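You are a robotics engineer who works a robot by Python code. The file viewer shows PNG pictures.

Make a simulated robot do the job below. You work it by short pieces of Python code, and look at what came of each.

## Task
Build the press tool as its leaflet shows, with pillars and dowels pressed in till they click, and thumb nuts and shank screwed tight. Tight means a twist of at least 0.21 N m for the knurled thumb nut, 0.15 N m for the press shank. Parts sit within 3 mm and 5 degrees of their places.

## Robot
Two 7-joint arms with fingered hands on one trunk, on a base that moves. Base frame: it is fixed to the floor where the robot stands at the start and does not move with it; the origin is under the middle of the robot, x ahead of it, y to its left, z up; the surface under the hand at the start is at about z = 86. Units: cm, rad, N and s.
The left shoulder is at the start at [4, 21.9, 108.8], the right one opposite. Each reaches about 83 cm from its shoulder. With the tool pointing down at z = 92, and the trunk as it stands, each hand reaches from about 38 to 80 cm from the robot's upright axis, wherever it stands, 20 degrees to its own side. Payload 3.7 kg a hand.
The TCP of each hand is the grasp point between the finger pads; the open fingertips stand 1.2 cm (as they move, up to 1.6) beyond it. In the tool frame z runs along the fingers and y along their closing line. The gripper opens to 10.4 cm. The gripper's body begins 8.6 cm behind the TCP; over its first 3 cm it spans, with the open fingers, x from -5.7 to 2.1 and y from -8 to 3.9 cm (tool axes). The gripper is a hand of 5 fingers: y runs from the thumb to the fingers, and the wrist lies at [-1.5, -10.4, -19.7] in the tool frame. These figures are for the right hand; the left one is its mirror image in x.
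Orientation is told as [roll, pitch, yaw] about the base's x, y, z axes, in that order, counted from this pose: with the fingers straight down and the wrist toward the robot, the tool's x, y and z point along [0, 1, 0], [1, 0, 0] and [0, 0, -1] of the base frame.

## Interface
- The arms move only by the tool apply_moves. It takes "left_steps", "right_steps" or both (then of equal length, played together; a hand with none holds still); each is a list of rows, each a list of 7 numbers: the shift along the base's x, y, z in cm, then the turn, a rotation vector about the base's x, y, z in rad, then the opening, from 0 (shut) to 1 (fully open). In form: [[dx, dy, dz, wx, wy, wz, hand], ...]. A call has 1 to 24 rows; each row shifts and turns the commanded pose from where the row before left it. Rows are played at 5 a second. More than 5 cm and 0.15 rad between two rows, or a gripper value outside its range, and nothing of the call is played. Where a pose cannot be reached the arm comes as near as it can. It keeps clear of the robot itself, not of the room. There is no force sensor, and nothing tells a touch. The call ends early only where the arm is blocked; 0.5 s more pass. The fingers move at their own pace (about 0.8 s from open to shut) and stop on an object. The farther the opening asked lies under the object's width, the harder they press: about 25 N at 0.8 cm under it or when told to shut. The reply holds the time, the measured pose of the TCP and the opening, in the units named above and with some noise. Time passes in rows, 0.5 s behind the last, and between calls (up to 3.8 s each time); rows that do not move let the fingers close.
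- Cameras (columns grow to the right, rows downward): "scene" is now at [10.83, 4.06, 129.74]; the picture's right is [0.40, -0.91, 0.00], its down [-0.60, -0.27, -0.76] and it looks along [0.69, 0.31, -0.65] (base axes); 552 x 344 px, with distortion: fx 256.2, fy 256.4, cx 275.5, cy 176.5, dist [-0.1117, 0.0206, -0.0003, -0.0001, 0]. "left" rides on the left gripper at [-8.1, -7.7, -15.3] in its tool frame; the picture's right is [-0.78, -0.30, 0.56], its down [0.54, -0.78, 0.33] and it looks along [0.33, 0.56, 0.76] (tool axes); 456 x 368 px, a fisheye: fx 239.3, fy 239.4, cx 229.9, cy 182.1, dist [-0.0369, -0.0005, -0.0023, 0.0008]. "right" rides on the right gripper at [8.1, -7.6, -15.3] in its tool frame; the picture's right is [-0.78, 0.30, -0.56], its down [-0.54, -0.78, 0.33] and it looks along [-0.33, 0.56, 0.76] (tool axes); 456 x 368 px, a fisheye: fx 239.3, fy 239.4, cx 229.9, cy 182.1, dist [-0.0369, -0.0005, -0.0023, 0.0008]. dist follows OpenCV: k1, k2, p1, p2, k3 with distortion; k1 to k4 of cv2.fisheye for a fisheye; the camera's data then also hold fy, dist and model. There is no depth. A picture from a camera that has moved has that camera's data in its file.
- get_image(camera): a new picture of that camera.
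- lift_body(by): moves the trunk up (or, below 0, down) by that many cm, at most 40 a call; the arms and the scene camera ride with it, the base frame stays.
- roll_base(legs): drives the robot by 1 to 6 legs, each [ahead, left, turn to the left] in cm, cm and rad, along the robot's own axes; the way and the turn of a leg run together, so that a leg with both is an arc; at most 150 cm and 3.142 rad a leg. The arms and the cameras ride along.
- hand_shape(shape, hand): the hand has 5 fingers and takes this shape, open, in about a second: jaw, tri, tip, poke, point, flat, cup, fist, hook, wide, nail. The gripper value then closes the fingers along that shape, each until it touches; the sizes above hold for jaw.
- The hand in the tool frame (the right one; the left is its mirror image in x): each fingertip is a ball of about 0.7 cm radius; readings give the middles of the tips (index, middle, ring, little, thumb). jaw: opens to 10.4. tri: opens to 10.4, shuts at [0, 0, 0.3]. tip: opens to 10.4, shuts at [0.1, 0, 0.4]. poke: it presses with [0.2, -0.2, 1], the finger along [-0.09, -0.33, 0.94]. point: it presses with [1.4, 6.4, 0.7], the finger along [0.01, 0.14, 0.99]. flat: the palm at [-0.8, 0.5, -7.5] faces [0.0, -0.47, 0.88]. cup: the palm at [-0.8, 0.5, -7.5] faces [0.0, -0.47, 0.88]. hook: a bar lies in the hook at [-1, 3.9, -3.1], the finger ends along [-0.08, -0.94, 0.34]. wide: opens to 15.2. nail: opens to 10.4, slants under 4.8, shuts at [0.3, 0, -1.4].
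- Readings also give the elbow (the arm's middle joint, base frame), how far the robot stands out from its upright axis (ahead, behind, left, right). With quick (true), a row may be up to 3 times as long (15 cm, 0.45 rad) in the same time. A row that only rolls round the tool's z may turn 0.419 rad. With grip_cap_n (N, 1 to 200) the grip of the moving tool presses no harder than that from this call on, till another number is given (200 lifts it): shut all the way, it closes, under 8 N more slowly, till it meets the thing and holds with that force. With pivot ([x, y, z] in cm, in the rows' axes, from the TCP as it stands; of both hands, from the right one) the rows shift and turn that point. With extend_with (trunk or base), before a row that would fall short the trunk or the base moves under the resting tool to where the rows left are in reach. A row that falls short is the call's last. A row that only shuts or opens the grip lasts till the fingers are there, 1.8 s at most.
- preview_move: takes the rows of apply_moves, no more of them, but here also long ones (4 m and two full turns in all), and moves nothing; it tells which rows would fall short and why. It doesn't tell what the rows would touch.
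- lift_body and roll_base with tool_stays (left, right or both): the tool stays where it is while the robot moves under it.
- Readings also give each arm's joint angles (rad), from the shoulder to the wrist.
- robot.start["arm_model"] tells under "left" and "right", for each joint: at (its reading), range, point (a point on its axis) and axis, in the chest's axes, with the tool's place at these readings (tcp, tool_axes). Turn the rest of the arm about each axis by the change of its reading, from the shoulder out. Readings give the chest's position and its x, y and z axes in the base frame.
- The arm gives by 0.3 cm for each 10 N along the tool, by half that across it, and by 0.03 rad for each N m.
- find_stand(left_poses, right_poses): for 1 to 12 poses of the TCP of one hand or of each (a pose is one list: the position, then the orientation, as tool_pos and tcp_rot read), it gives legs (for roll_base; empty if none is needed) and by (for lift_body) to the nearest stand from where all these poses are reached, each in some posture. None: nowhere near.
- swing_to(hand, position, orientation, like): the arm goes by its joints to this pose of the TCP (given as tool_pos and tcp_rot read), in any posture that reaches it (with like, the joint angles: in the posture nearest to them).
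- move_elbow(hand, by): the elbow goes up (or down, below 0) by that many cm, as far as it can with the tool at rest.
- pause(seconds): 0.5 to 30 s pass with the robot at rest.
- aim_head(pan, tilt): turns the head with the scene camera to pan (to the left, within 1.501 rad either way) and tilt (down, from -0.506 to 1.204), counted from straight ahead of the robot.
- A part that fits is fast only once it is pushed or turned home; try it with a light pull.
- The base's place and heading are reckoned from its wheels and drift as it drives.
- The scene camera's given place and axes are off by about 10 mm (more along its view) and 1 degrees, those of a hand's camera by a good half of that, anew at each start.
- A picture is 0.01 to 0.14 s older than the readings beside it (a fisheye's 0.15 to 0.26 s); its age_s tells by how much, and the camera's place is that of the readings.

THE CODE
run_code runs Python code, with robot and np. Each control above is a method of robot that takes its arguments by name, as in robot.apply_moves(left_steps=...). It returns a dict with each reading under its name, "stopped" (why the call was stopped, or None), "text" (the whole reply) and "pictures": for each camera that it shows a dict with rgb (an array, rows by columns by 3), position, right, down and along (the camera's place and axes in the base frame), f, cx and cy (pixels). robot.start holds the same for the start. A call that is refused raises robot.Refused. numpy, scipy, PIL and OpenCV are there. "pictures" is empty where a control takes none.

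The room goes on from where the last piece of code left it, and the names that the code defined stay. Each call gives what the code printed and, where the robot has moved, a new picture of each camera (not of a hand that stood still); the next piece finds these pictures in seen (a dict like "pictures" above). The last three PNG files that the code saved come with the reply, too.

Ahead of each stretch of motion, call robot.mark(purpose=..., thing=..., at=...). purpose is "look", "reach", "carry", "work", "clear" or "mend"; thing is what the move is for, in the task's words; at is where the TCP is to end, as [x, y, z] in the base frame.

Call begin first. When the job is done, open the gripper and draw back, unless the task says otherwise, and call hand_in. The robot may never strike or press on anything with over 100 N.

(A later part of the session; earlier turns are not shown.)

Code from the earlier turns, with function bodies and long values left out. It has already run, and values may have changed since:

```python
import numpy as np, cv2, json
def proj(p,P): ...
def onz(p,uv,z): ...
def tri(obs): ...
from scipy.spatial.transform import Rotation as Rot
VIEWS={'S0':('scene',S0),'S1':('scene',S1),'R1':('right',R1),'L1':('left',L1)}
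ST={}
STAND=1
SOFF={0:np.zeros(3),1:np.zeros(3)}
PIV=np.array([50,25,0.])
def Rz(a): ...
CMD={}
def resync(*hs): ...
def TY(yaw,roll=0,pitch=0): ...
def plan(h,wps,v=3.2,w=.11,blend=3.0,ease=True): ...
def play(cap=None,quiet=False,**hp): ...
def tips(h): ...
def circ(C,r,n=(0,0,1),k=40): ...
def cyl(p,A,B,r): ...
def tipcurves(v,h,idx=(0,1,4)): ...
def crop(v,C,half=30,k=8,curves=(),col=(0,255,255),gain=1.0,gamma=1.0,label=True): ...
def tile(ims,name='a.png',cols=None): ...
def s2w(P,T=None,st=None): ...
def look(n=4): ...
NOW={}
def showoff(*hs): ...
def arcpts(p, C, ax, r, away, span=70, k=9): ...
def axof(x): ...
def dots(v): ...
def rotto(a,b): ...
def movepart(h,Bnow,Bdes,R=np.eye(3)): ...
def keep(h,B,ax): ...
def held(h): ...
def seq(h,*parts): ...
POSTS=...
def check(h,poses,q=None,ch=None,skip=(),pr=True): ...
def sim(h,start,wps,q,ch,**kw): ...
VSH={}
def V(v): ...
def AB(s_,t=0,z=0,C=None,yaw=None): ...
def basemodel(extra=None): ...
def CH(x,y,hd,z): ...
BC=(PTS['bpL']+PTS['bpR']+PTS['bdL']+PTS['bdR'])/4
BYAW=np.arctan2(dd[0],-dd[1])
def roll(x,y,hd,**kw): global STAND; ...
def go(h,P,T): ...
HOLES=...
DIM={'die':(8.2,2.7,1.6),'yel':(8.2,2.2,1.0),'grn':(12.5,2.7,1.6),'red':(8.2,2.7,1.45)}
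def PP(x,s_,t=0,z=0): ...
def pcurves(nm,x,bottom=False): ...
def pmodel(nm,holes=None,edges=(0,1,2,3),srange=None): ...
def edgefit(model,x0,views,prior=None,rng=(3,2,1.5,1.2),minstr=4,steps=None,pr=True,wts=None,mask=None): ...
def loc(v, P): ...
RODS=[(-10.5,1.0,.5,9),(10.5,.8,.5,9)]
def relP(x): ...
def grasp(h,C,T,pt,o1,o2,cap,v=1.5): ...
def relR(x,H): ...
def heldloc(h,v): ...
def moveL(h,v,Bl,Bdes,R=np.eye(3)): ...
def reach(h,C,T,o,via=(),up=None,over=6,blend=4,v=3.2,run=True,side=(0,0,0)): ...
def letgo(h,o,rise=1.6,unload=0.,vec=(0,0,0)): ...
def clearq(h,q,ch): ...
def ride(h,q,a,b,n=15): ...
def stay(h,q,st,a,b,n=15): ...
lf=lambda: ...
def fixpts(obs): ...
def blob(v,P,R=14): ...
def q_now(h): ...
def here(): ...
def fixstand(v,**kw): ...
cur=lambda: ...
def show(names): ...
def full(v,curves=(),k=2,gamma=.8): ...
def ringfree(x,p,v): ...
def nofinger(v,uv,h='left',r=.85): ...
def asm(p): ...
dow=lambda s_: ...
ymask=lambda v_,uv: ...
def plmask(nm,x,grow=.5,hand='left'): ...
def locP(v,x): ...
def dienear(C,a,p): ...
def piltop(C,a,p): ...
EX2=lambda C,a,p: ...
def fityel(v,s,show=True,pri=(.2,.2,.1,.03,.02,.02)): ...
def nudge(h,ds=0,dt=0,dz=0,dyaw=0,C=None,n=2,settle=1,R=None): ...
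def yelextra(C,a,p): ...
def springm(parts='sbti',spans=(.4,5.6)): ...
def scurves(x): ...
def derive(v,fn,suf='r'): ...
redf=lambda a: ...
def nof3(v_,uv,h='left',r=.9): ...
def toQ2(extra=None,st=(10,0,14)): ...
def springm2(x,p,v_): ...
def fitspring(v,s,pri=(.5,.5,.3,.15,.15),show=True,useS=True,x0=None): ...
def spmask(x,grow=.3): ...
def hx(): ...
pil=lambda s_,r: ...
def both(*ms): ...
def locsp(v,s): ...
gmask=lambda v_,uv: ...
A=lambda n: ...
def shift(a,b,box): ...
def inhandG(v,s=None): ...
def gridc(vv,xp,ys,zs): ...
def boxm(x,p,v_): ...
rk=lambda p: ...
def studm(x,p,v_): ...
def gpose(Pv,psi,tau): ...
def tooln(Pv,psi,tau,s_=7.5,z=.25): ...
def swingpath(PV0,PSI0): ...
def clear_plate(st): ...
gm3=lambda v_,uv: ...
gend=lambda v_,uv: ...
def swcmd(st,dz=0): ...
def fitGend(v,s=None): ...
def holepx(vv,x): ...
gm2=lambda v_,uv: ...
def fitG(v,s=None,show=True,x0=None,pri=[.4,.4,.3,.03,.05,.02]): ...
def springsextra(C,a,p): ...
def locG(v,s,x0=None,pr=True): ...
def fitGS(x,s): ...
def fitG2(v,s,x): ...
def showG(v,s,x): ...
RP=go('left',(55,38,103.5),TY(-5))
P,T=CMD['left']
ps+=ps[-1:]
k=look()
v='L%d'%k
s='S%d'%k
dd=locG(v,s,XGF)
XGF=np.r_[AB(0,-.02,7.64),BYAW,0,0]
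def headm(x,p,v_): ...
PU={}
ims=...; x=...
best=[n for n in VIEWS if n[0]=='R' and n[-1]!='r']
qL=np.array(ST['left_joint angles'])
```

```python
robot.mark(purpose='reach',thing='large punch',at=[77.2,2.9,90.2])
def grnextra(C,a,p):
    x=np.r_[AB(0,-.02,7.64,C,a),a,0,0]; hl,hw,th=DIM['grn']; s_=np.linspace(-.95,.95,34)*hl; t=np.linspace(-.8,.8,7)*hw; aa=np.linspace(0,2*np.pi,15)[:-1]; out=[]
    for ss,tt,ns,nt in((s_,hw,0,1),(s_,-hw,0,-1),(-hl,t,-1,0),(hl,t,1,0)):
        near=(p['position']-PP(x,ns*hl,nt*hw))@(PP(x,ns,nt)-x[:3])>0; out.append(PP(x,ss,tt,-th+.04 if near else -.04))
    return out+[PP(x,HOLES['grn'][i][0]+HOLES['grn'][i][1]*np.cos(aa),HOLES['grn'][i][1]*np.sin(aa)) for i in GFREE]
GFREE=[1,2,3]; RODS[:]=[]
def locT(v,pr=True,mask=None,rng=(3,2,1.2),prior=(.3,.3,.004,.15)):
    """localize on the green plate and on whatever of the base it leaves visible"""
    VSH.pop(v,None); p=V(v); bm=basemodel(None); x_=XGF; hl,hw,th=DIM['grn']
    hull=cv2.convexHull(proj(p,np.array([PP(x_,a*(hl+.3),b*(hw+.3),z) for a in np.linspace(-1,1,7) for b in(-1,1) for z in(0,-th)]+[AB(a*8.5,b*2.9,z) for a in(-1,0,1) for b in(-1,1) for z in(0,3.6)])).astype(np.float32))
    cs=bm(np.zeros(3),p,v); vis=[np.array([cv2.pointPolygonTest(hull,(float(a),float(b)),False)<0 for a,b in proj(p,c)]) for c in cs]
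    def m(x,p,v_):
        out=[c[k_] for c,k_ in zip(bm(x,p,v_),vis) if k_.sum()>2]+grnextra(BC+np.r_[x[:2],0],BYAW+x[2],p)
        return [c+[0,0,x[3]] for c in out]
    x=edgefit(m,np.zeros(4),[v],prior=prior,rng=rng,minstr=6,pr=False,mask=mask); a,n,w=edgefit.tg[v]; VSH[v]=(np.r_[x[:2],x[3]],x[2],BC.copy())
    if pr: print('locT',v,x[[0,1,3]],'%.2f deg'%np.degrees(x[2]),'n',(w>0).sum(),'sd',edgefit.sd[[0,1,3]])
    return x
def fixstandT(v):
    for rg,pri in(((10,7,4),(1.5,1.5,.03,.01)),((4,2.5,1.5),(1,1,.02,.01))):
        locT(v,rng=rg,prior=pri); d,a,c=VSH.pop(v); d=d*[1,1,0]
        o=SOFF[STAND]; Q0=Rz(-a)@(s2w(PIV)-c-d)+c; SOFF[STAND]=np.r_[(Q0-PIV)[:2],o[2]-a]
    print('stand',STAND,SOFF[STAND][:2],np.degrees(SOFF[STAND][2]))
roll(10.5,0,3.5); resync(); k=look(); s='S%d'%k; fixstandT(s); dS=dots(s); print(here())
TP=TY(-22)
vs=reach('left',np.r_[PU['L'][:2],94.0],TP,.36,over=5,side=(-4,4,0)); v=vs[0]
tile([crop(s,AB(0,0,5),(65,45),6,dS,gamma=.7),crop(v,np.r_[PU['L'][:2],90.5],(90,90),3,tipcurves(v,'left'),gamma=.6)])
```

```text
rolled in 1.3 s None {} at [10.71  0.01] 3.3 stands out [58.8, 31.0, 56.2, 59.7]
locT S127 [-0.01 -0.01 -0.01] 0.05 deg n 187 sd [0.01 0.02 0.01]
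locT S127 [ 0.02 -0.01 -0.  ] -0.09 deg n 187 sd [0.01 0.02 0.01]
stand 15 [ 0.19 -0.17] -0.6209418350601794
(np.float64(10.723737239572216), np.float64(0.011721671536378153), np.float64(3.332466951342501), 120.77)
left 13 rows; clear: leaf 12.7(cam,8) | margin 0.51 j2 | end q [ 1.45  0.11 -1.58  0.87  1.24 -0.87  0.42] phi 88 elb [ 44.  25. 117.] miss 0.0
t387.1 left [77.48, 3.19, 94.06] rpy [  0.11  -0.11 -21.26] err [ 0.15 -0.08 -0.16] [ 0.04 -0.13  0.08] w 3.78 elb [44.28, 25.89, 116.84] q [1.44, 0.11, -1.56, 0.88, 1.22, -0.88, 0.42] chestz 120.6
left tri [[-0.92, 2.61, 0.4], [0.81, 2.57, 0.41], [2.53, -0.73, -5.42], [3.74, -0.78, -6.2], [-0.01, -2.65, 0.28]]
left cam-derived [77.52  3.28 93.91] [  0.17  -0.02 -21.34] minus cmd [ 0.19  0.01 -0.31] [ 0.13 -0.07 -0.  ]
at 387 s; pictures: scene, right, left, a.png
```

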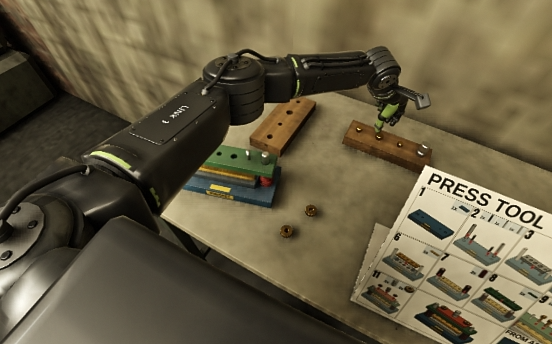

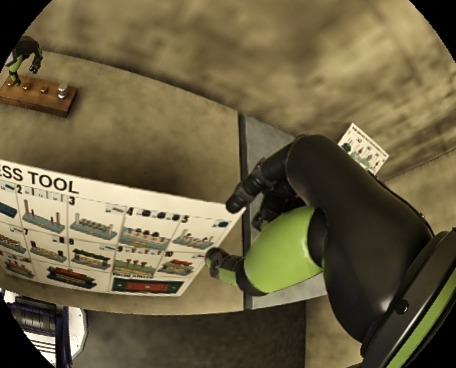

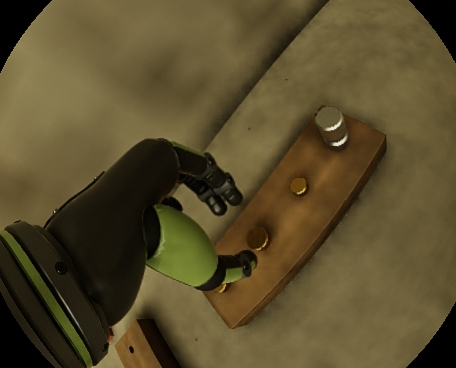

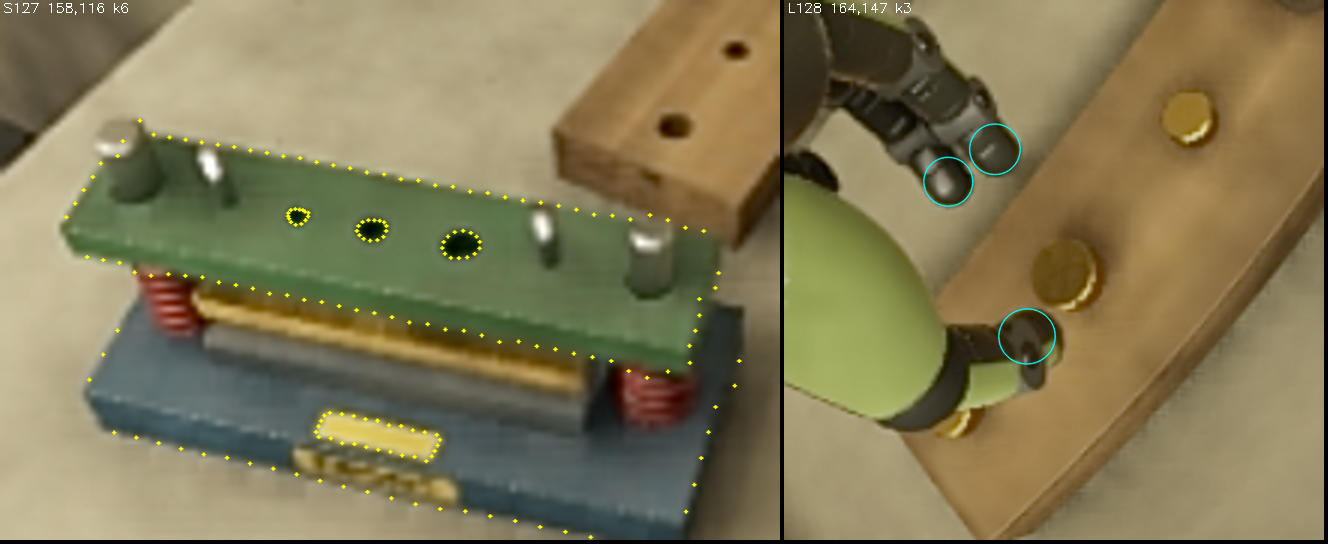

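```python
p=V('L128'); cs=onz(p,np.array([[321,106],[387,135],[231,327]]),88.85); print(cs)
XR2=np.r_[77.2,0,88.85,0.,11.9,4.]
XR2=edgefit(boxm,XR2,['L128','S128','R128'],prior=[1,1,.5,.05,1,1],rng=(6,4,2,1.5),mask=lambda v_,uv:(uv[:,1]<240)|(uv[:,0]>258)|(uv[:,1]>295) if v_[0]=='L' else np.ones(len(uv),bool)); print(XR2,np.degrees(XR2[3]))
ims=[crop(vv,XR2[:3],hf,kk,lambda p:boxm(XR2,p,'')+dots(vv),gamma=.7) for vv,hf,kk in(('L128',(110,120),2),('S128',(50,35),6),('R128',(45,25),6))]
def headc(x,p,v_):
    d=p['position']-x[:3]; d[2]=0; d/=np.linalg.norm(d); up=np.array([0,0,1.])
    return [arcpts(p,x[:3]-[0,0,.1],up,x[3],-d,80,13),arcpts(p,x[:3]-[0,0,x[4]-.05],up,x[3],d,70,13),arcpts(p,x[:3],up,x[3]-.14,d,70,9)]
for n in 'LS':
    x=edgefit(headc,np.r_[PU[n][:2],89.8,PU[n][3],.9],['L128'],prior=[.5,.5,.01,.2,.5],rng=(4,2,1.5)); print(n,x)
    ims.append(crop('L128',x[:3]-[0,0,.4],(20,20),10,lambda p:cyl(p,x[:3],x[:3]-[0,0,x[4]],x[3])+dots('L128'),gamma=.5)); ims.append(crop('L128',x[:3]-[0,0,.4],(20,20),10,gamma=.5))
tile(ims,cols=3)
```

```text
[[ 81.24 -11.7   88.85]
 [ 73.28 -12.09  88.85]
 [ 73.21  11.51  88.85]]
edgefit L128 n36 med0.12 S128 n42 med0.24 R128 n38 med0.11 sd [0.021, 0.015, 0.034, 0.001, 0.022, 0.011]
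[77.32 -0.1  88.67  0.01 12.07  4.02] 0.6400322366322708
edgefit L128 n34 med0.18 sd [0.014, 0.013, 0.01, 0.01, 0.046]
L [77.43  2.98 89.8   1.13  0.15]
edgefit L128 n35 med0.19 sd [0.013, 0.011, 0.01, 0.009, 0.044]
S [77.37 -3.1  89.8   0.86 -0.25]
at 387 s; pictures: a.png
```

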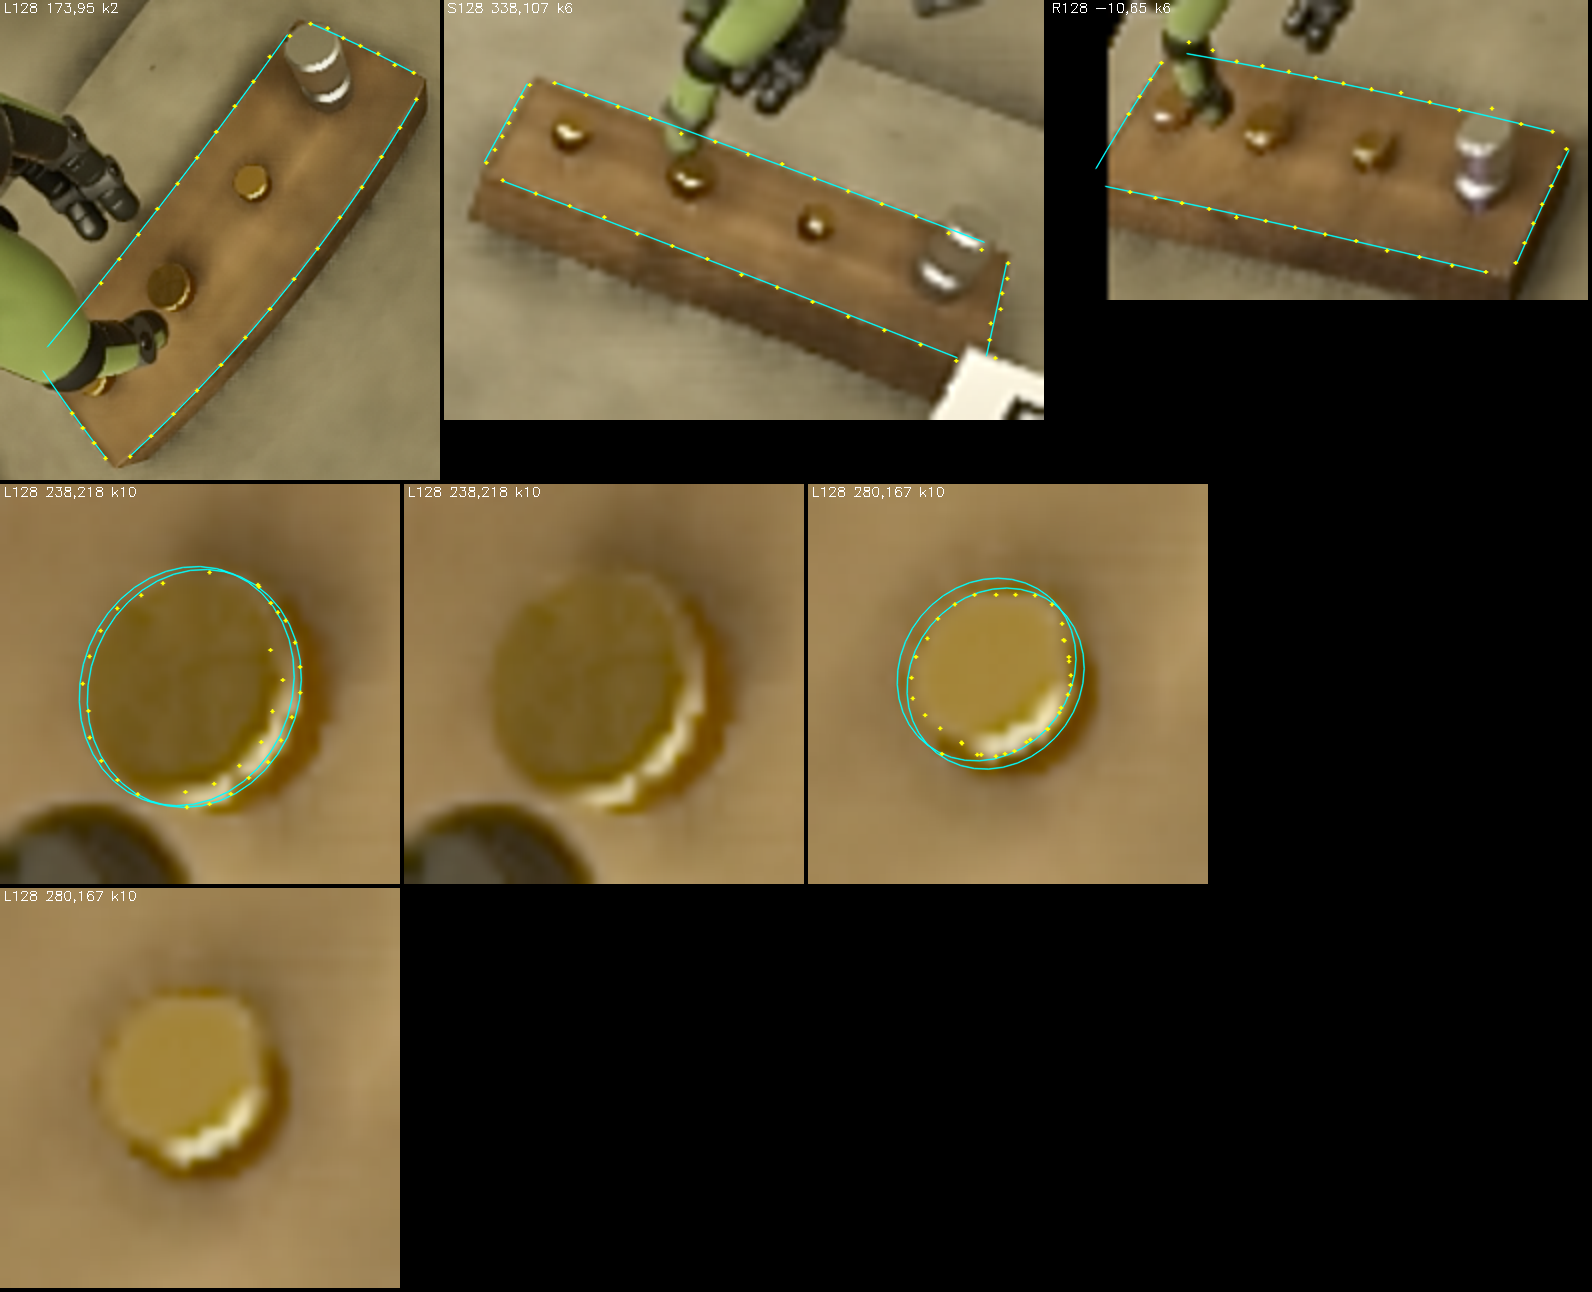

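```python
goldf=lambda a: np.clip(((a[...,1]-a[...,2])/(a[...,1]+8)-.36)/.2,0,1)*200
def heads(x,p,v_):
    d=p['position']-x[:3]; d[2]=0; d/=np.linalg.norm(d); up=np.array([0,0,1.])
    return [arcpts(p,x[:3]-[0,0,.1],up,x[3],-d,85,15),arcpts(p,x[:3]-[0,0,x[4]-.05],up,x[3],d,85,15)]
ims=[]; xr2=np.r_[XR2[:4],0,0]
for n,s_,vv in(('L',-3,'L128'),('S',3,'L128'),('M',-9,'L88')):
    c=PP(xr2,s_); vg=derive(vv,goldf,'g')
    x=edgefit(heads,np.r_[c[:2],90.05,PU[n][3],.8],[vg],prior=[.03,.03,.4,.2,.4] if n!='M' else [.4,.4,.05,.2,.4],rng=(4,2,1.5)); print(n,c,x); 
    ims+=[crop(vg,x[:3]-[0,0,.4],(18,18),9,lambda p:cyl(p,x[:3],x[:3]-[0,0,x[4]],x[3])+dots(vg)),crop(vv,x[:3]-[0,0,.4],(18,18),9,lambda p:cyl(p,x[:3],x[:3]-[0,0,x[4]],x[3]),gamma=.6)]
    if n!='M': PU[n]=x
tile(ims+[crop('R128',PP(xr2,0,0,1),(30,12),14,gamma=.6)],cols=4)
```

```text
edgefit L128g n29 med0.22 sd [0.027, 0.016, 0.068, 0.019, 0.09]
L [77.28  2.9  88.67] [77.31  2.85 90.14  1.21  0.02]
edgefit L128g n30 med0.29 sd [0.029, 0.011, 0.076, 0.017, 0.097]
S [77.35 -3.1  88.67] [77.34 -3.17 90.16  0.96 -0.08]
edgefit L88g n28 med0.20 sd [0.016, 0.05, 0.05, 0.019, 0.066]
M [77.21  8.9  88.67] [77.35  9.   90.05  1.    0.17]
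at 387 s; pictures: a.png
```

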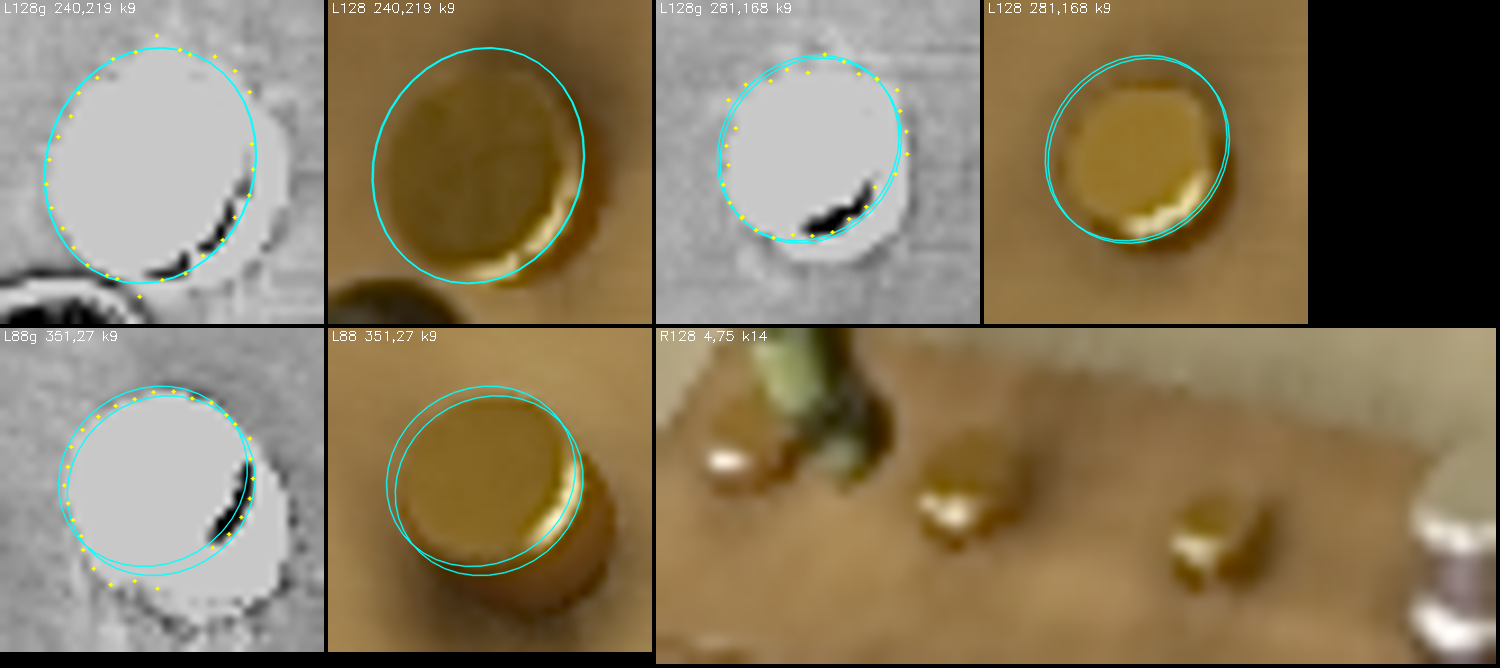

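```python
ZRK=88.67
vs=grasp('left',np.array([77.36,2.95,ZRK+1.02]),TP,(0,0,.37),.33,.3,7); v=vs[0]
P,Tw=s2w(*NOW['left']); c=P+Tw@np.array([0,-.05,.37]); print(c)
tile([crop(v,c,(30,30),10,lambda p:cyl(p,np.r_[c[:2],89.9],np.r_[c[:2],88.9],1.1)+tipcurves(v,'left'),gamma=.5),crop(v,c,(30,30),10,gamma=.5)])
```

```text
t389.3 left [77.24, 3.33, 90.53] rpy [  0.11  -0.17 -21.26] err [ 0.03 -0.08  0.16] [ 0.17 -0.27  0.12] w 1.27 elb [44.09, 25.21, 114.73] q [1.38, 0.1, -1.57, 0.84, 1.18, -0.82, 0.42] chestz 120.61
left tri [[-0.9, 1.39, 0.42], [0.92, 1.16, 0.52], [2.53, -0.73, -5.42], [3.62, -0.76, -6.26], [0.02, -1.97, 0.43]]
left cam-derived [77.28  3.27 90.32] [  0.18  -0.16 -21.4 ] minus cmd [ 0.08 -0.14 -0.05] [ 0.24 -0.29 -0.02]
[77.2   2.82 89.95]
at 389 s; pictures: scene, left, a.png
```

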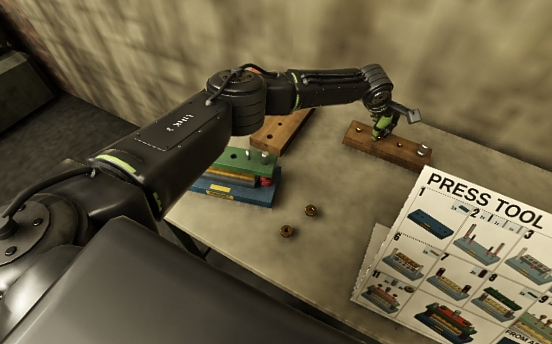

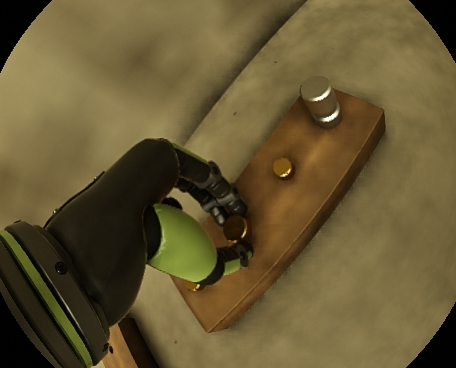

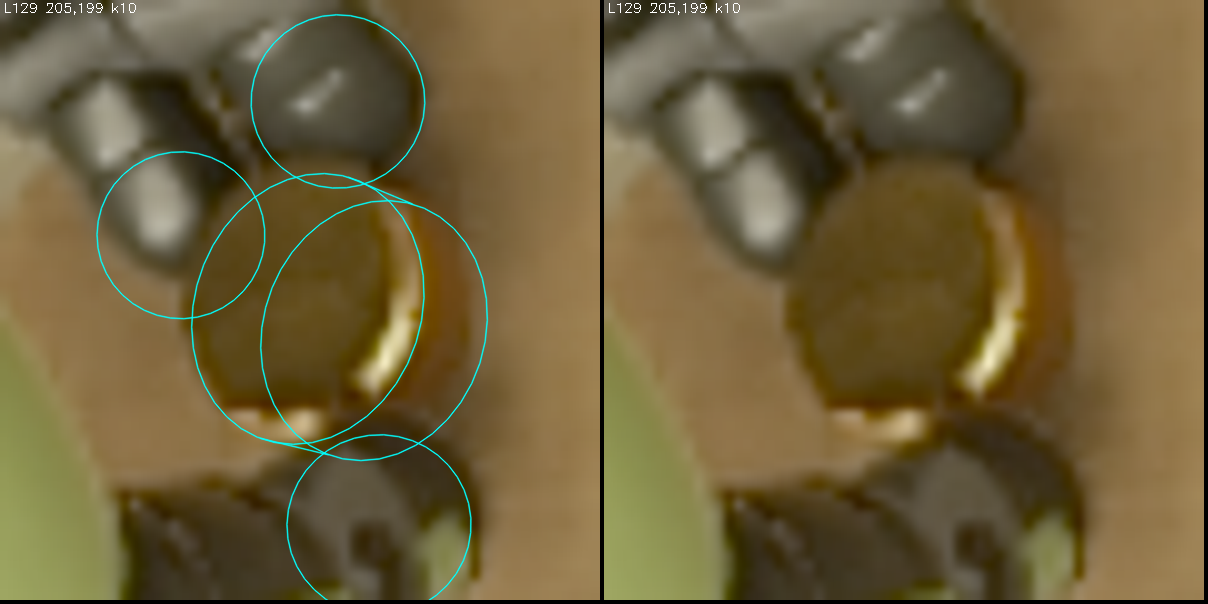

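```python
robot.mark(purpose='carry',thing='large punch into the green plate',at=[46.4,29.9,97.4])
P,T=CMD['left']; play(left=[(P+[0,0,z],T,0.) for z in(0,0,.3,.8,1.5,2.3,3.1,3.8,4.2,4.2)]); tips('left'); k=look(); showoff('left'); v='L%d'%k
P,Tw=s2w(*NOW['left']); c=P+Tw@np.array([-.1,-.15,.37]); print(c)
tile([crop(v,c-[0,0,1.8],(35,30),10,lambda p:cyl(p,c+[0,0,.15],c-[0,0,.75],1.1)+cyl(p,c-[0,0,.75],c-[0,0,4.3],.7),gamma=.5),crop(v,c-[0,0,1.8],(35,30),10,gamma=.5),crop('S%d'%k,c-[0,0,1.8],(18,18),14,gamma=.6),crop('R%d'%k,c-[0,0,1.8],(18,18),14,gamma=.6)],cols=2)
```

```text
t392.3 left [77.23, 3.08, 94.5] rpy [  0.11  -0.11 -21.26] err [ 0.02 -0.33 -0.07] [ 0.19 -0.22  0.12] w 1.26 elb [44.13, 26.01, 116.81] q [1.45, 0.12, -1.56, 0.9, 1.22, -0.88, 0.44] chestz 120.82
left tri [[-0.92, 1.29, 0.41], [0.87, 1.09, 0.34], [2.5, -0.38, -6.5], [3.69, -0.64, -7.06], [-0.06, -1.62, 0.3]]
left cam-derived [77.32  3.1  94.4 ] [  0.11  -0.07 -21.23] minus cmd [ 0.11 -0.31 -0.17] [ 0.2  -0.17  0.15]
[77.1   2.59 94.02]
at 392 s; pictures: scene, left, a.png
```

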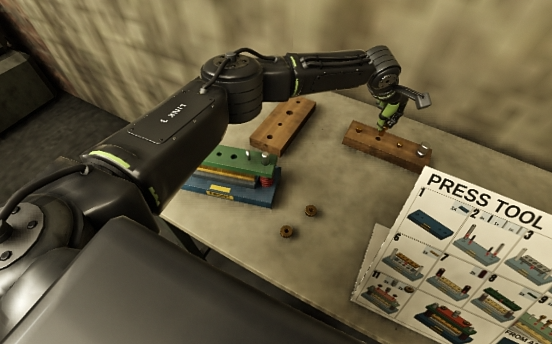

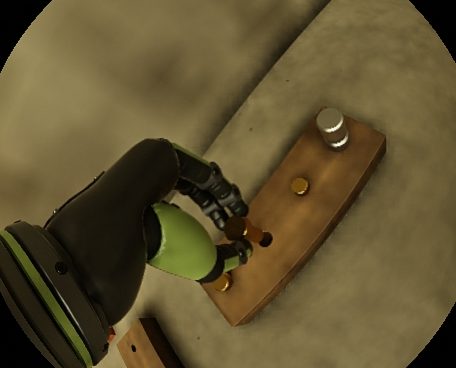

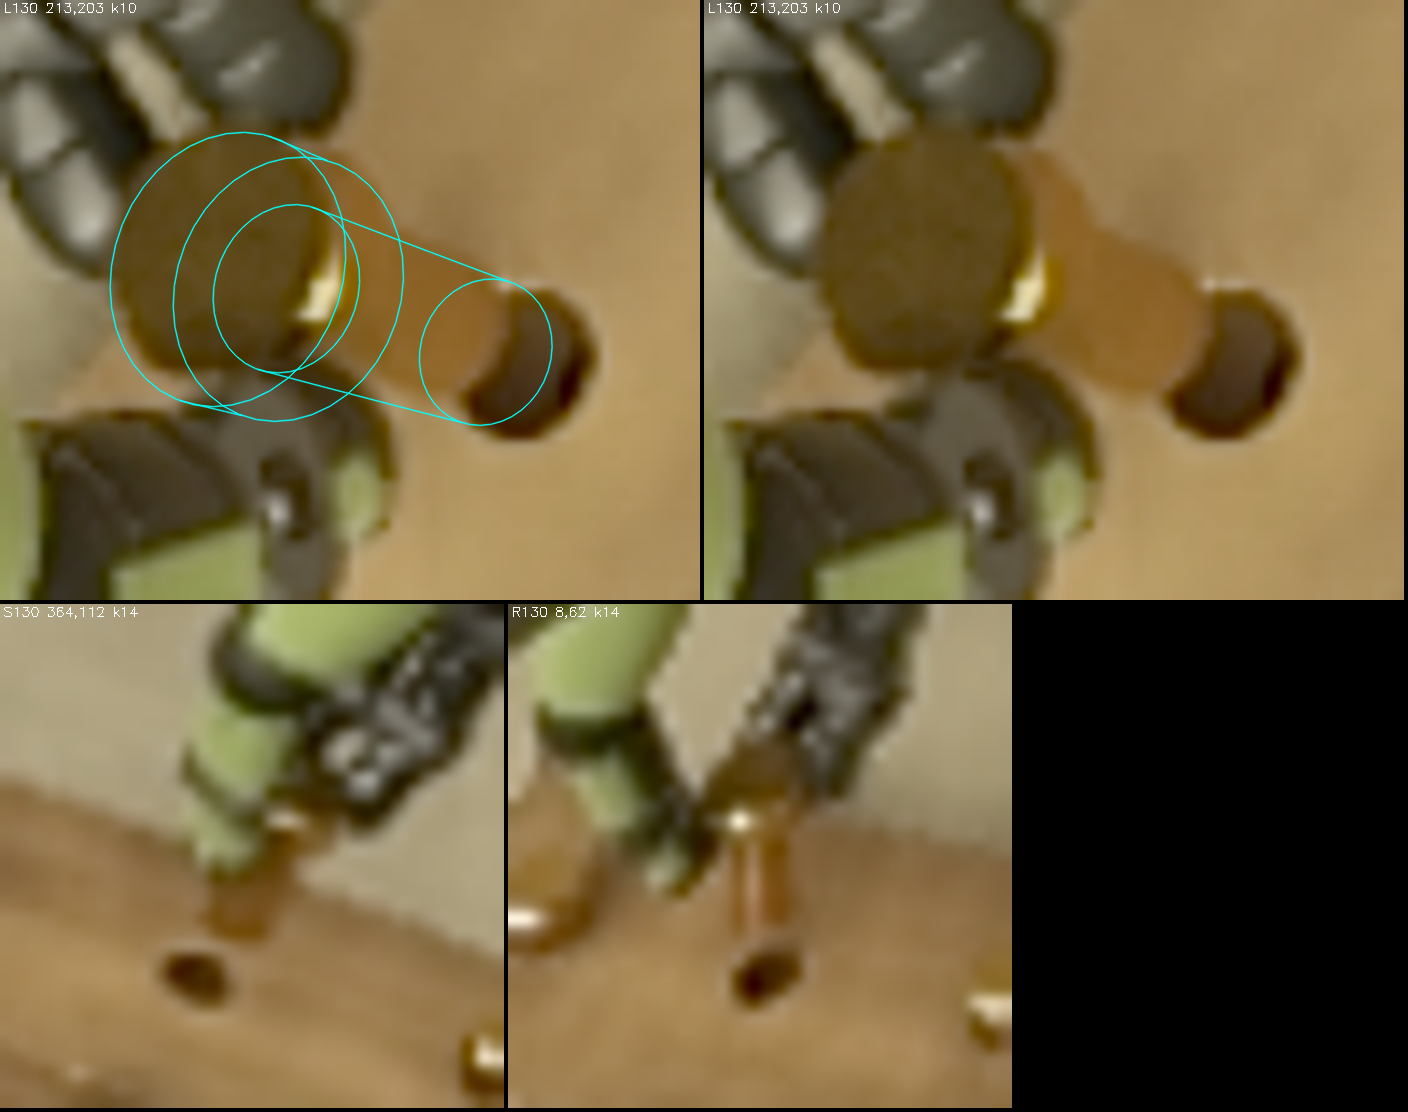

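```python
HG={'S':AB(-3.6,-.02,7.64),'M':AB(-.5,-.02,7.64),'L':AB(3.1,-.02,7.64)}
keep('left',c-[0,0,3.6],np.array([0,0,1.])); B,ax=held('left')
P,Tc=movepart('left',B,HG['L']+[0,0,1.0]); P0=CMD['left'][0]
ps=plan('left',[(P0+[-4,3,7],None),(P+[4,-1,4.2],Tc),(P+[0,0,2.5],Tc),(P,Tc)],v=3.2,blend=[4,3,1.5]); ps+=ps[-1:]*2; check('left',ps)
play(left=ps); k=look(); showoff('left'); v='L%d'%k; s='S%d'%k
def nearmask(C,R): return lambda v_,uv: np.linalg.norm(uv-proj(V(v_),C),axis=1)>R*V(v_)['f']/np.linalg.norm(V(v_)['position']-C)
GFREE=[1,2]; B,ax=held('left'); locT(v,mask=nearmask(B+[0,0,2.5],3.)); dL=dots(v); locT(s,mask=nearmask(B+[0,0,3],2.5)); dS=dots(s)
x0=heldloc('left',v)
tile([crop(v,x0[:3]+[0,0,1],(40,32),8,lambda p:[circ(HG['L'],.74)],gamma=.55),crop(s,x0[:3]+[0,0,1],(20,18),14,lambda p:[circ(HG['L'],.74)],gamma=.6),full(v,dL,k=1),crop(s,AB(0,0,6),(65,45),4,dS,gamma=.7)],cols=2)
```

```text
left 19 rows; clear: leaf 12.2(cam,4) | margin 0.18 j4 | end q [ 1.55  1.55 -1.55  2.33  1.33 -0.96  0.42] phi 90 elb [ 14.  53. 121.] miss 0.0
t396.8 left [46.29, 30.25, 101.3] rpy [ -0.17   0.   -21.26] err [ 0.09 -0.16  0.09] [-0.03 -0.    0.12] w 1.17 elb [13.93, 53.7, 120.56] q [1.56, 1.53, -1.54, 2.34, 1.33, -0.99, 0.44] chestz 120.5
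left cam-derived [ 46.38  30.36 101.07] [ -0.15   0.04 -21.34] minus cmd [ 0.17 -0.05 -0.14] [-0.    0.02  0.03]
locT L131 [ 0.28 -0.08 -0.03] -0.01 deg n 142 sd [0.01 0.01 0.02]
locT S131 [ 0.1   0.1  -0.17] -0.04 deg n 165 sd [0.04 0.04 0.06]
at 397 s; pictures: scene, left, a.png
```

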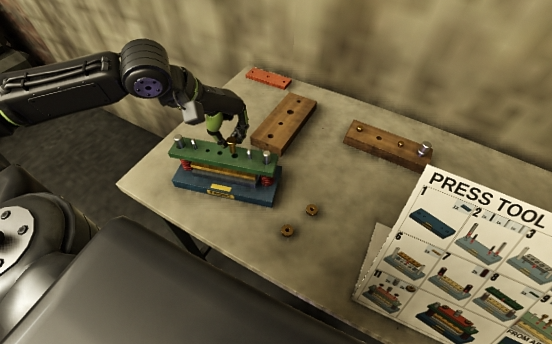

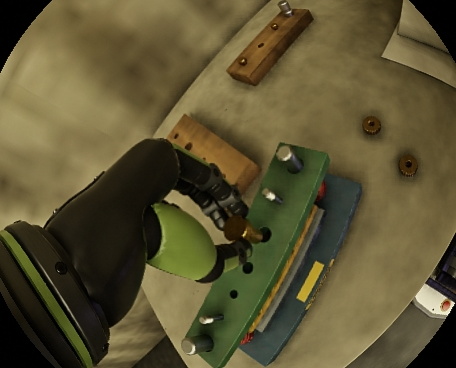

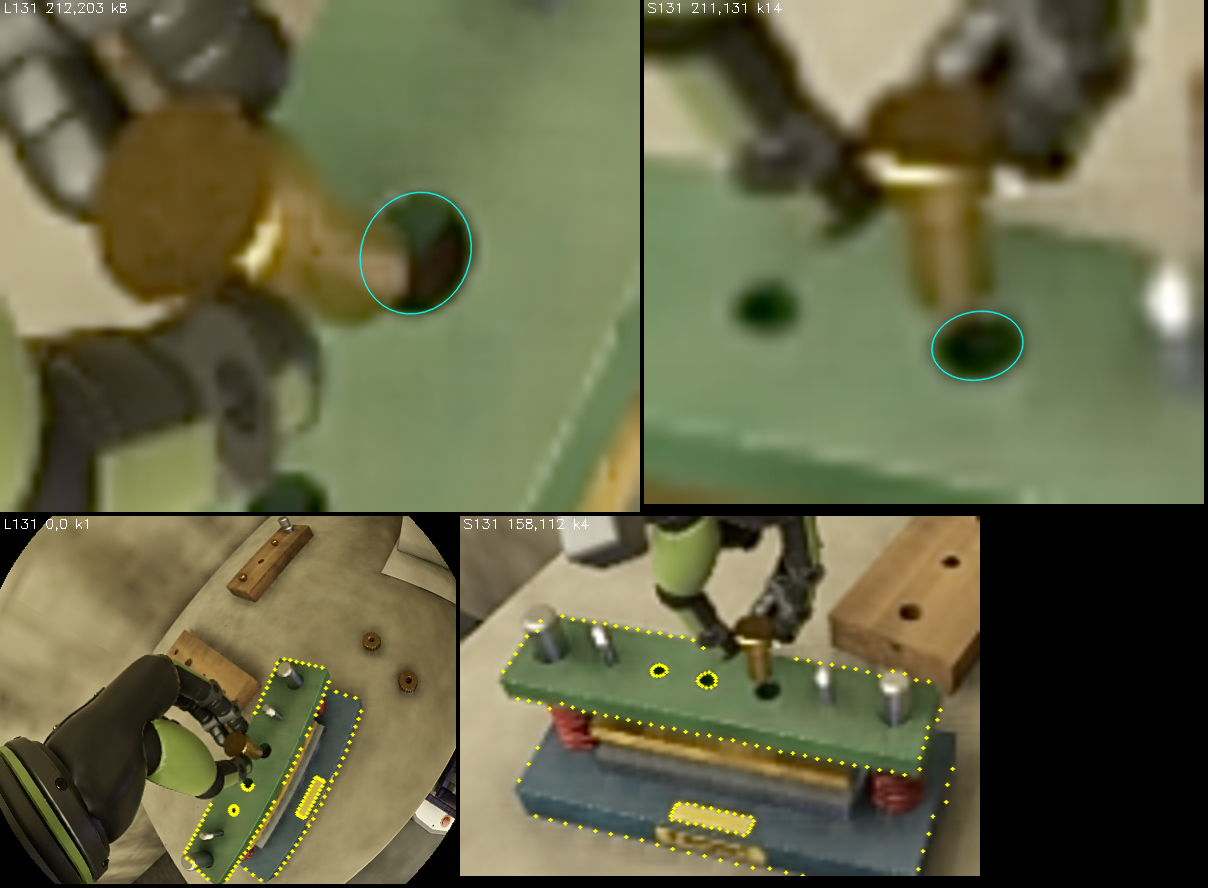

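```python
satf=lambda a: np.clip(((a[...,0]-a[...,2])/(a[...,0]+a[...,2]+14)-.16)/.42,0,1)*220
PDIM={'L':[3.7,.85,1.1,.7],'M':[3.7,.85,.95,.55],'S':[3.7,.85,.8,.4]}
def punchm(n):
    def m(x,p,v_):
        L,hh,rh,rs=x[5:9] if len(x)>5 else PDIM[n]; B=x[:3]; ax=axof(x); d=p['position']-B; d=d-ax*(d@ax); d/=np.linalg.norm(d); s_=np.cross(ax,d)
        el=(p['position']-B)@ax/np.linalg.norm(np.cross(p['position']-B,ax)); tmax=max(.6,L-hh-np.sqrt(max(rh**2-rs**2,0))*el*.95)
        t=np.linspace(.15,min(tmax,PDIM[n][0]-PDIM[n][1]-np.sqrt(PDIM[n][2]**2-PDIM[n][3]**2)*el*.95) if False else (1.3 if v_[0]=='L' else 2.0),7)[:,None]
        out=[B+t*ax+sg*rs*s_ for sg in(1,-1)]+[arcpts(p,B+ax*.06,ax,rs,d,75,11),arcpts(p,B+ax*(L-.08),ax,rh,-d,80,15)]
        if v_[0]=='L': out.append(B+np.linspace(L-hh+.05,L-.15,3)[:,None]*ax+rh*s_*np.sign(s_@(s2w(*NOW['left'])[1][:,1])))
        return out
    return m
def pucurves(n,x):
    L,hh,rh,rs=x[5:9] if len(x)>5 else PDIM[n]; ax=axof(x)
    return lambda p: cyl(p,x[:3],x[:3]+ax*(L-hh),rs)[:1]+cyl(p,x[:3],x[:3]+ax*(L-hh),rs)[2:]+cyl(p,x[:3]+ax*(L-hh),x[:3]+ax*L,rh)
vg=derive(v,satf,'g'); sg=derive(s,satf,'g')
x=edgefit(punchm('L'),np.r_[x0,PDIM['L']],[vg,sg],prior=[.5,.5,.5,.1,.1,.5,.01,.1,.1],rng=(4,3,2,1.5)); print(relR(x,HG['L']),x[5:])
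Pl=loc(v,s2w(*NOW['left'])[0]); Tw=s2w(*NOW['left'])[1]; print('head top in tool',Tw.T@(x[:3]+axof(x)*x[5]-Pl),'tip',Tw.T@(x[:3]-Pl))
def showP(n,x,v,s):
    tile([crop(v+'g',x[:3]+[0,0,1.5],(26,22),10,lambda p:pucurves(n,x)(p)+dots(v+'g')),crop(s+'g',x[:3]+[0,0,1.5],(16,16),14,lambda p:pucurves(n,x)(p)+dots(s+'g')),crop(v,x[:3]+[0,0,1.5],(26,22),10,lambda p:pucurves(n,x)(p)+[(circ(HG[n],PDIM[n][3]+.04),(255,0,255))],gamma=.55),crop(s,x[:3]+[0,0,1.5],(16,16),14,lambda p:pucurves(n,x)(p)+[(circ(HG[n],PDIM[n][3]+.04),(255,0,255))],gamma=.6)],cols=2)
showP('L',x,v,s)
```

```text
edgefit L131g n43 med0.36 S131g n40 med0.19 sd [0.063, 0.034, 0.102, 0.03, 0.014, 0.109, 0.01, 0.019, 0.011]
('s -0.42 t 0.21 z 0.60 tilt', array([ 4.69, -0.11])) [3.93 0.85 1.04 0.65]
head top in tool [0.24 0.39 0.53] tip [0.14 0.09 4.44]
at 397 s; pictures: a.png
```

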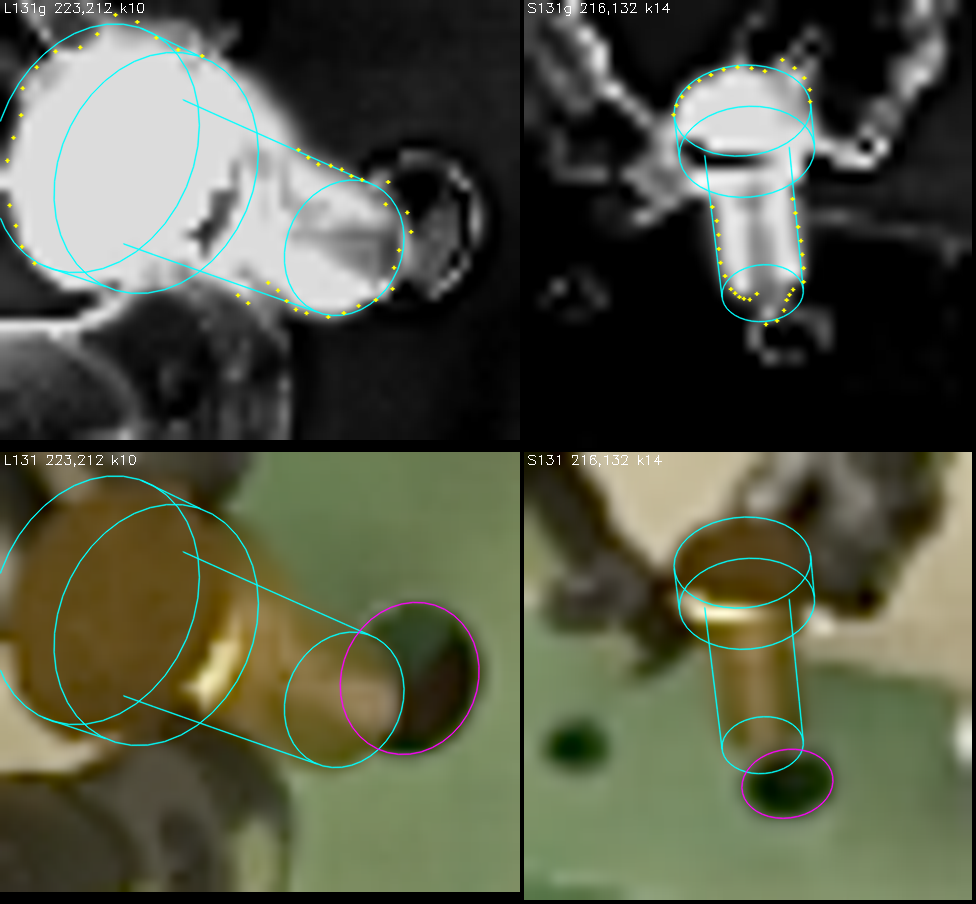

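```python
PDIM={'L':[3.9,.9,1.05,.7],'M':[3.9,.9,.9,.55],'S':[3.9,.9,.75,.4]}
def punchm(n,free=False):
    def m(x,p,v_):
        L,hh,rh,rs=PDIM[n]
        if len(x)>6: L=x[6]
        Tp=x[:3]; Hd=x[3:6]; ax=(Hd-Tp)/np.linalg.norm(Hd-Tp); d=p['position']-Tp; d=d-ax*(d@ax); d/=np.linalg.norm(d); s_=np.cross(ax,d)
        t=np.linspace(.2,1.3 if v_[0]=='L' else 2.0,7)[:,None]
        out=[Tp+t*ax+sg*rs*s_ for sg in(1,-1)]+[arcpts(p,Tp+ax*.08,ax,rs,d,80,13),arcpts(p,Hd-ax*.1,ax,rh,-d,85,15)]
        if v_[0]=='L': out.append(arcpts(p,Hd-ax*.02,ax,rh-.13,d,75,11))
        return out
    return m
def fitpunch(n,v,s,y0,pri=[.3,.3,.2,.15,.15,.15],rng=(2.5,1.8,1.2)):
    y=edgefit(punchm(n),y0,[v,s] if s else [v],prior=pri,rng=rng,mask=lambda v_,uv:nofinger(v_,uv,r=.8) if v_[0]=='L' else np.ones(len(uv),bool),wts={'S':1.5})
    d=y[3:6]-y[:3]; x=np.r_[y[:3],d[:2]/d[2]]; P,T=s2w(*NOW['left']); P=loc(v,P) if v in VSH else P
    print(relR(x,HG[n]),'len %.2f'%np.linalg.norm(d),'head in tool',T.T@(y[3:6]-P),'tip',T.T@(y[:3]-P)); return y,x,np.linalg.norm(d)
def showP(n,x,v,s,L=None):
    xx=np.r_[x[:5],PDIM[n]]; xx[5]=L or xx[5]; hole=lambda:[(circ(HG[n],PDIM[n][3]+.04),(255,0,255))]; c=x[:3]+[0,0,1.8]
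    tile([crop(v,c,(28,22),10,lambda p:pucurves(n,xx)(p)+hole()+dots(v),gamma=.55),crop(s,c,(16,16),14,lambda p:pucurves(n,xx)(p)+hole()+dots(s),gamma=.6),crop(v,c,(28,22),10,gamma=.55),crop(s,c,(16,16),14,gamma=.6)],cols=2)
y0=np.r_[Pl+Tw@[0,0,4.2],Pl+Tw@[-.1,-.05,.3]]
y,x,L=fitpunch('L',v,s,y0,rng=(3.5,2,1.2)); showP('L',x,v,s,L)
```

```text
edgefit L131 n43 med0.33 S131 n42 med0.37 sd [0.041, 0.026, 0.078, 0.047, 0.029, 0.055]
('s -0.47 t 0.43 z 0.43 tilt', array([-4.22, -3.7 ])) len 4.49 head in tool [-0.09  0.03  0.15] tip [0.31 0.24 4.61]
at 397 s; pictures: a.png
```

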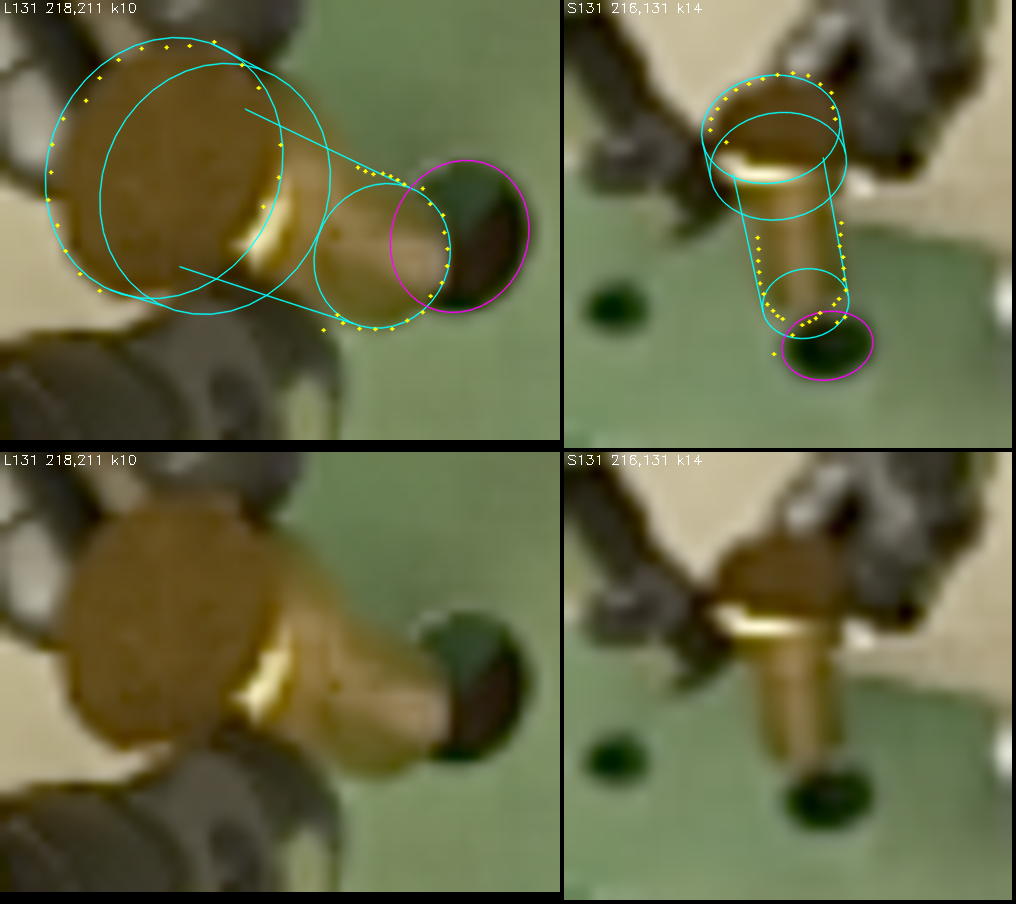

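```python
for nm,a,b in(('head',(234.75,227.75),(231.25,139.8)),('tip',(255.55,236.25),(232.6,152.0))):
    X,r=tri([(V(v),np.array(a)),(V(s),np.array(b))]); print(nm,relR(np.r_[X,0,0],HG['L'])[0],r,'in tool',Tw.T@(X-Pl))
    for zt in((.2,.35,.5) if nm=='head' else (3.7,3.9,4.1,4.3)):
        X=onz(V(v),np.array([a]),Pl[2]-zt)[0]; print('  z',zt,Tw.T@(X-Pl),relR(np.r_[X,0,0],HG['L'])[0],'scene px',proj(V(s),X))
```

```text
head s -0.29 t 0.32 z 4.47 tilt [0.1, 0.1] in tool [0.09 0.26 0.57]
  z 0.2 [-0.14 -0.03  0.2 ] s -0.28 t -0.05 z 4.84 tilt scene px [230.18 140.14]
  z 0.35 [-0.06  0.04  0.35] s -0.30 t 0.06 z 4.69 tilt scene px [230.38 140.28]
  z 0.5 [0.01 0.12 0.5 ] s -0.31 t 0.16 z 4.54 tilt scene px [230.57 140.42]
tip s -0.48 t 0.37 z 0.54 tilt [0.01, 0.01] in tool [0.28 0.18 4.5 ]
  z 3.7 [-0.05 -0.14  3.7 ] s -0.41 t -0.08 z 1.34 tilt scene px [231.71 151.18]
  z 3.9 [ 0.03 -0.06  3.9 ] s -0.43 t 0.03 z 1.14 tilt scene px [231.93 151.4 ]
  z 4.1 [0.11 0.02 4.1 ] s -0.45 t 0.14 z 0.94 tilt scene px [232.14 151.61]
  z 4.3 [0.2 0.1 4.3] s -0.46 t 0.26 z 0.74 tilt scene px [232.35 151.83]
at 397 s; pictures: none, as the robot has not moved
```

```python
def toolL(v):
    P,T=s2w(*NOW['left']); return (loc(v,P),Rz(-VSH[v][1])@T) if v in VSH else (P,T)
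def tipfit(n,v,tipT,headT,pr=True,rng=(2.5,1.5,1.2)):
    """tip and head positions in the tool frame, at fixed tool z"""
    P,T=toolL(v); base=punchm(n)
    def m(y,p,v_): return base(np.r_[P+T@np.r_[y[:2],tipT[2]],P+T@np.r_[y[2:4],headT[2]]],p,v_)
    y=edgefit(m,np.r_[tipT[:2],headT[:2]],[v],prior=[.2,.2,.05,.05],rng=rng,mask=lambda v_,uv:nofinger(v_,uv,r=.8),pr=pr)
    tp,hd=np.r_[y[:2],tipT[2]],np.r_[y[2:4],headT[2]]; d=T@(hd-tp); x=np.r_[P+T@tp,d[:2]/d[2]]
    ray_=x[:3]-V(v)['position']; q=x[:3]+ray_*(HG[n][2]-x[2])/ray_[2]
    if pr: print('tip',tp,'head',hd,relR(x,HG[n]),'| sight line hits',relR(np.r_[q,0,0],HG[n])[0])
    return tp,hd,x
def sight(n,v,x,above,tf=.75):
    ray_=x[:3]-V(v)['position']; R=Rot.from_rotvec(Rot.from_matrix(rotto(axof(x),[0,0,1])).as_rotvec()*tf).as_matrix(); ray_=R@ray_; u=ray_/-ray_[2]
    return moveL('left',v,x[:3],HG[n]-u*above,R),u
tp,hd,x=tipfit('L',v,np.array([.13,.04,4.15]),np.array([-.1,0,.28]))
(P,Tc),u=sight('L',v,x,.4); print(u)
ps=plan('left',[(P,Tc)],v=.4,w=.03,ease=False); play(left=ps+ps[-1:]*2); k=look(); v='L%d'%k; s='S%d'%k
def locP2(v,s): 
    B=s2w(*NOW['left'])[0]; locT(v,mask=nearmask(B-[0,0,1.5],3.)); locT(s,mask=nearmask(B-[0,0,1.5],2.5))
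locP2(v,s); tp,hd,x=tipfit('L',v,tp,hd); showP('L',x,v,s)
```

```text
edgefit L131 n40 med0.21 sd [0.015, 0.015, 0.016, 0.019]
tip [0.11 0.02 4.15] head [0.04 0.09 0.28] ('s -0.44 t 0.14 z 0.89 tilt', array([ 0.56, -1.16])) | sight line hits s -0.51 t 0.65 z 0.00 tilt
[ 0.53  0.22 -1.  ]
t397.7 left [45.97, 29.84, 100.81] rpy [ -0.8   -0.57 -21.31] err [ 0.02 -0.08  0.09] [0.04 0.12 0.06] w 1.17 elb [13.84, 53.7, 120.57] q [1.54, 1.54, -1.55, 2.35, 1.31, -0.96, 0.46] chestz 120.5
locT L132 [ 0.13 -0.08 -0.05] 0.14 deg n 141 sd [0.01 0.01 0.02]
locT S132 [ 0.07  0.07 -0.13] -0.06 deg n 164 sd [0.04 0.05 0.06]
edgefit L132 n41 med0.19 sd [0.016, 0.014, 0.016, 0.018]
tip [ 0.02 -0.14  4.15] head [0.07 0.13 0.28] ('s 0.02 t -0.37 z 0.34 tilt', array([3.76, 0.08])) | sight line hits s -0.01 t -0.18 z 0.00 tilt
at 398 s; pictures: scene, left, a.png
```

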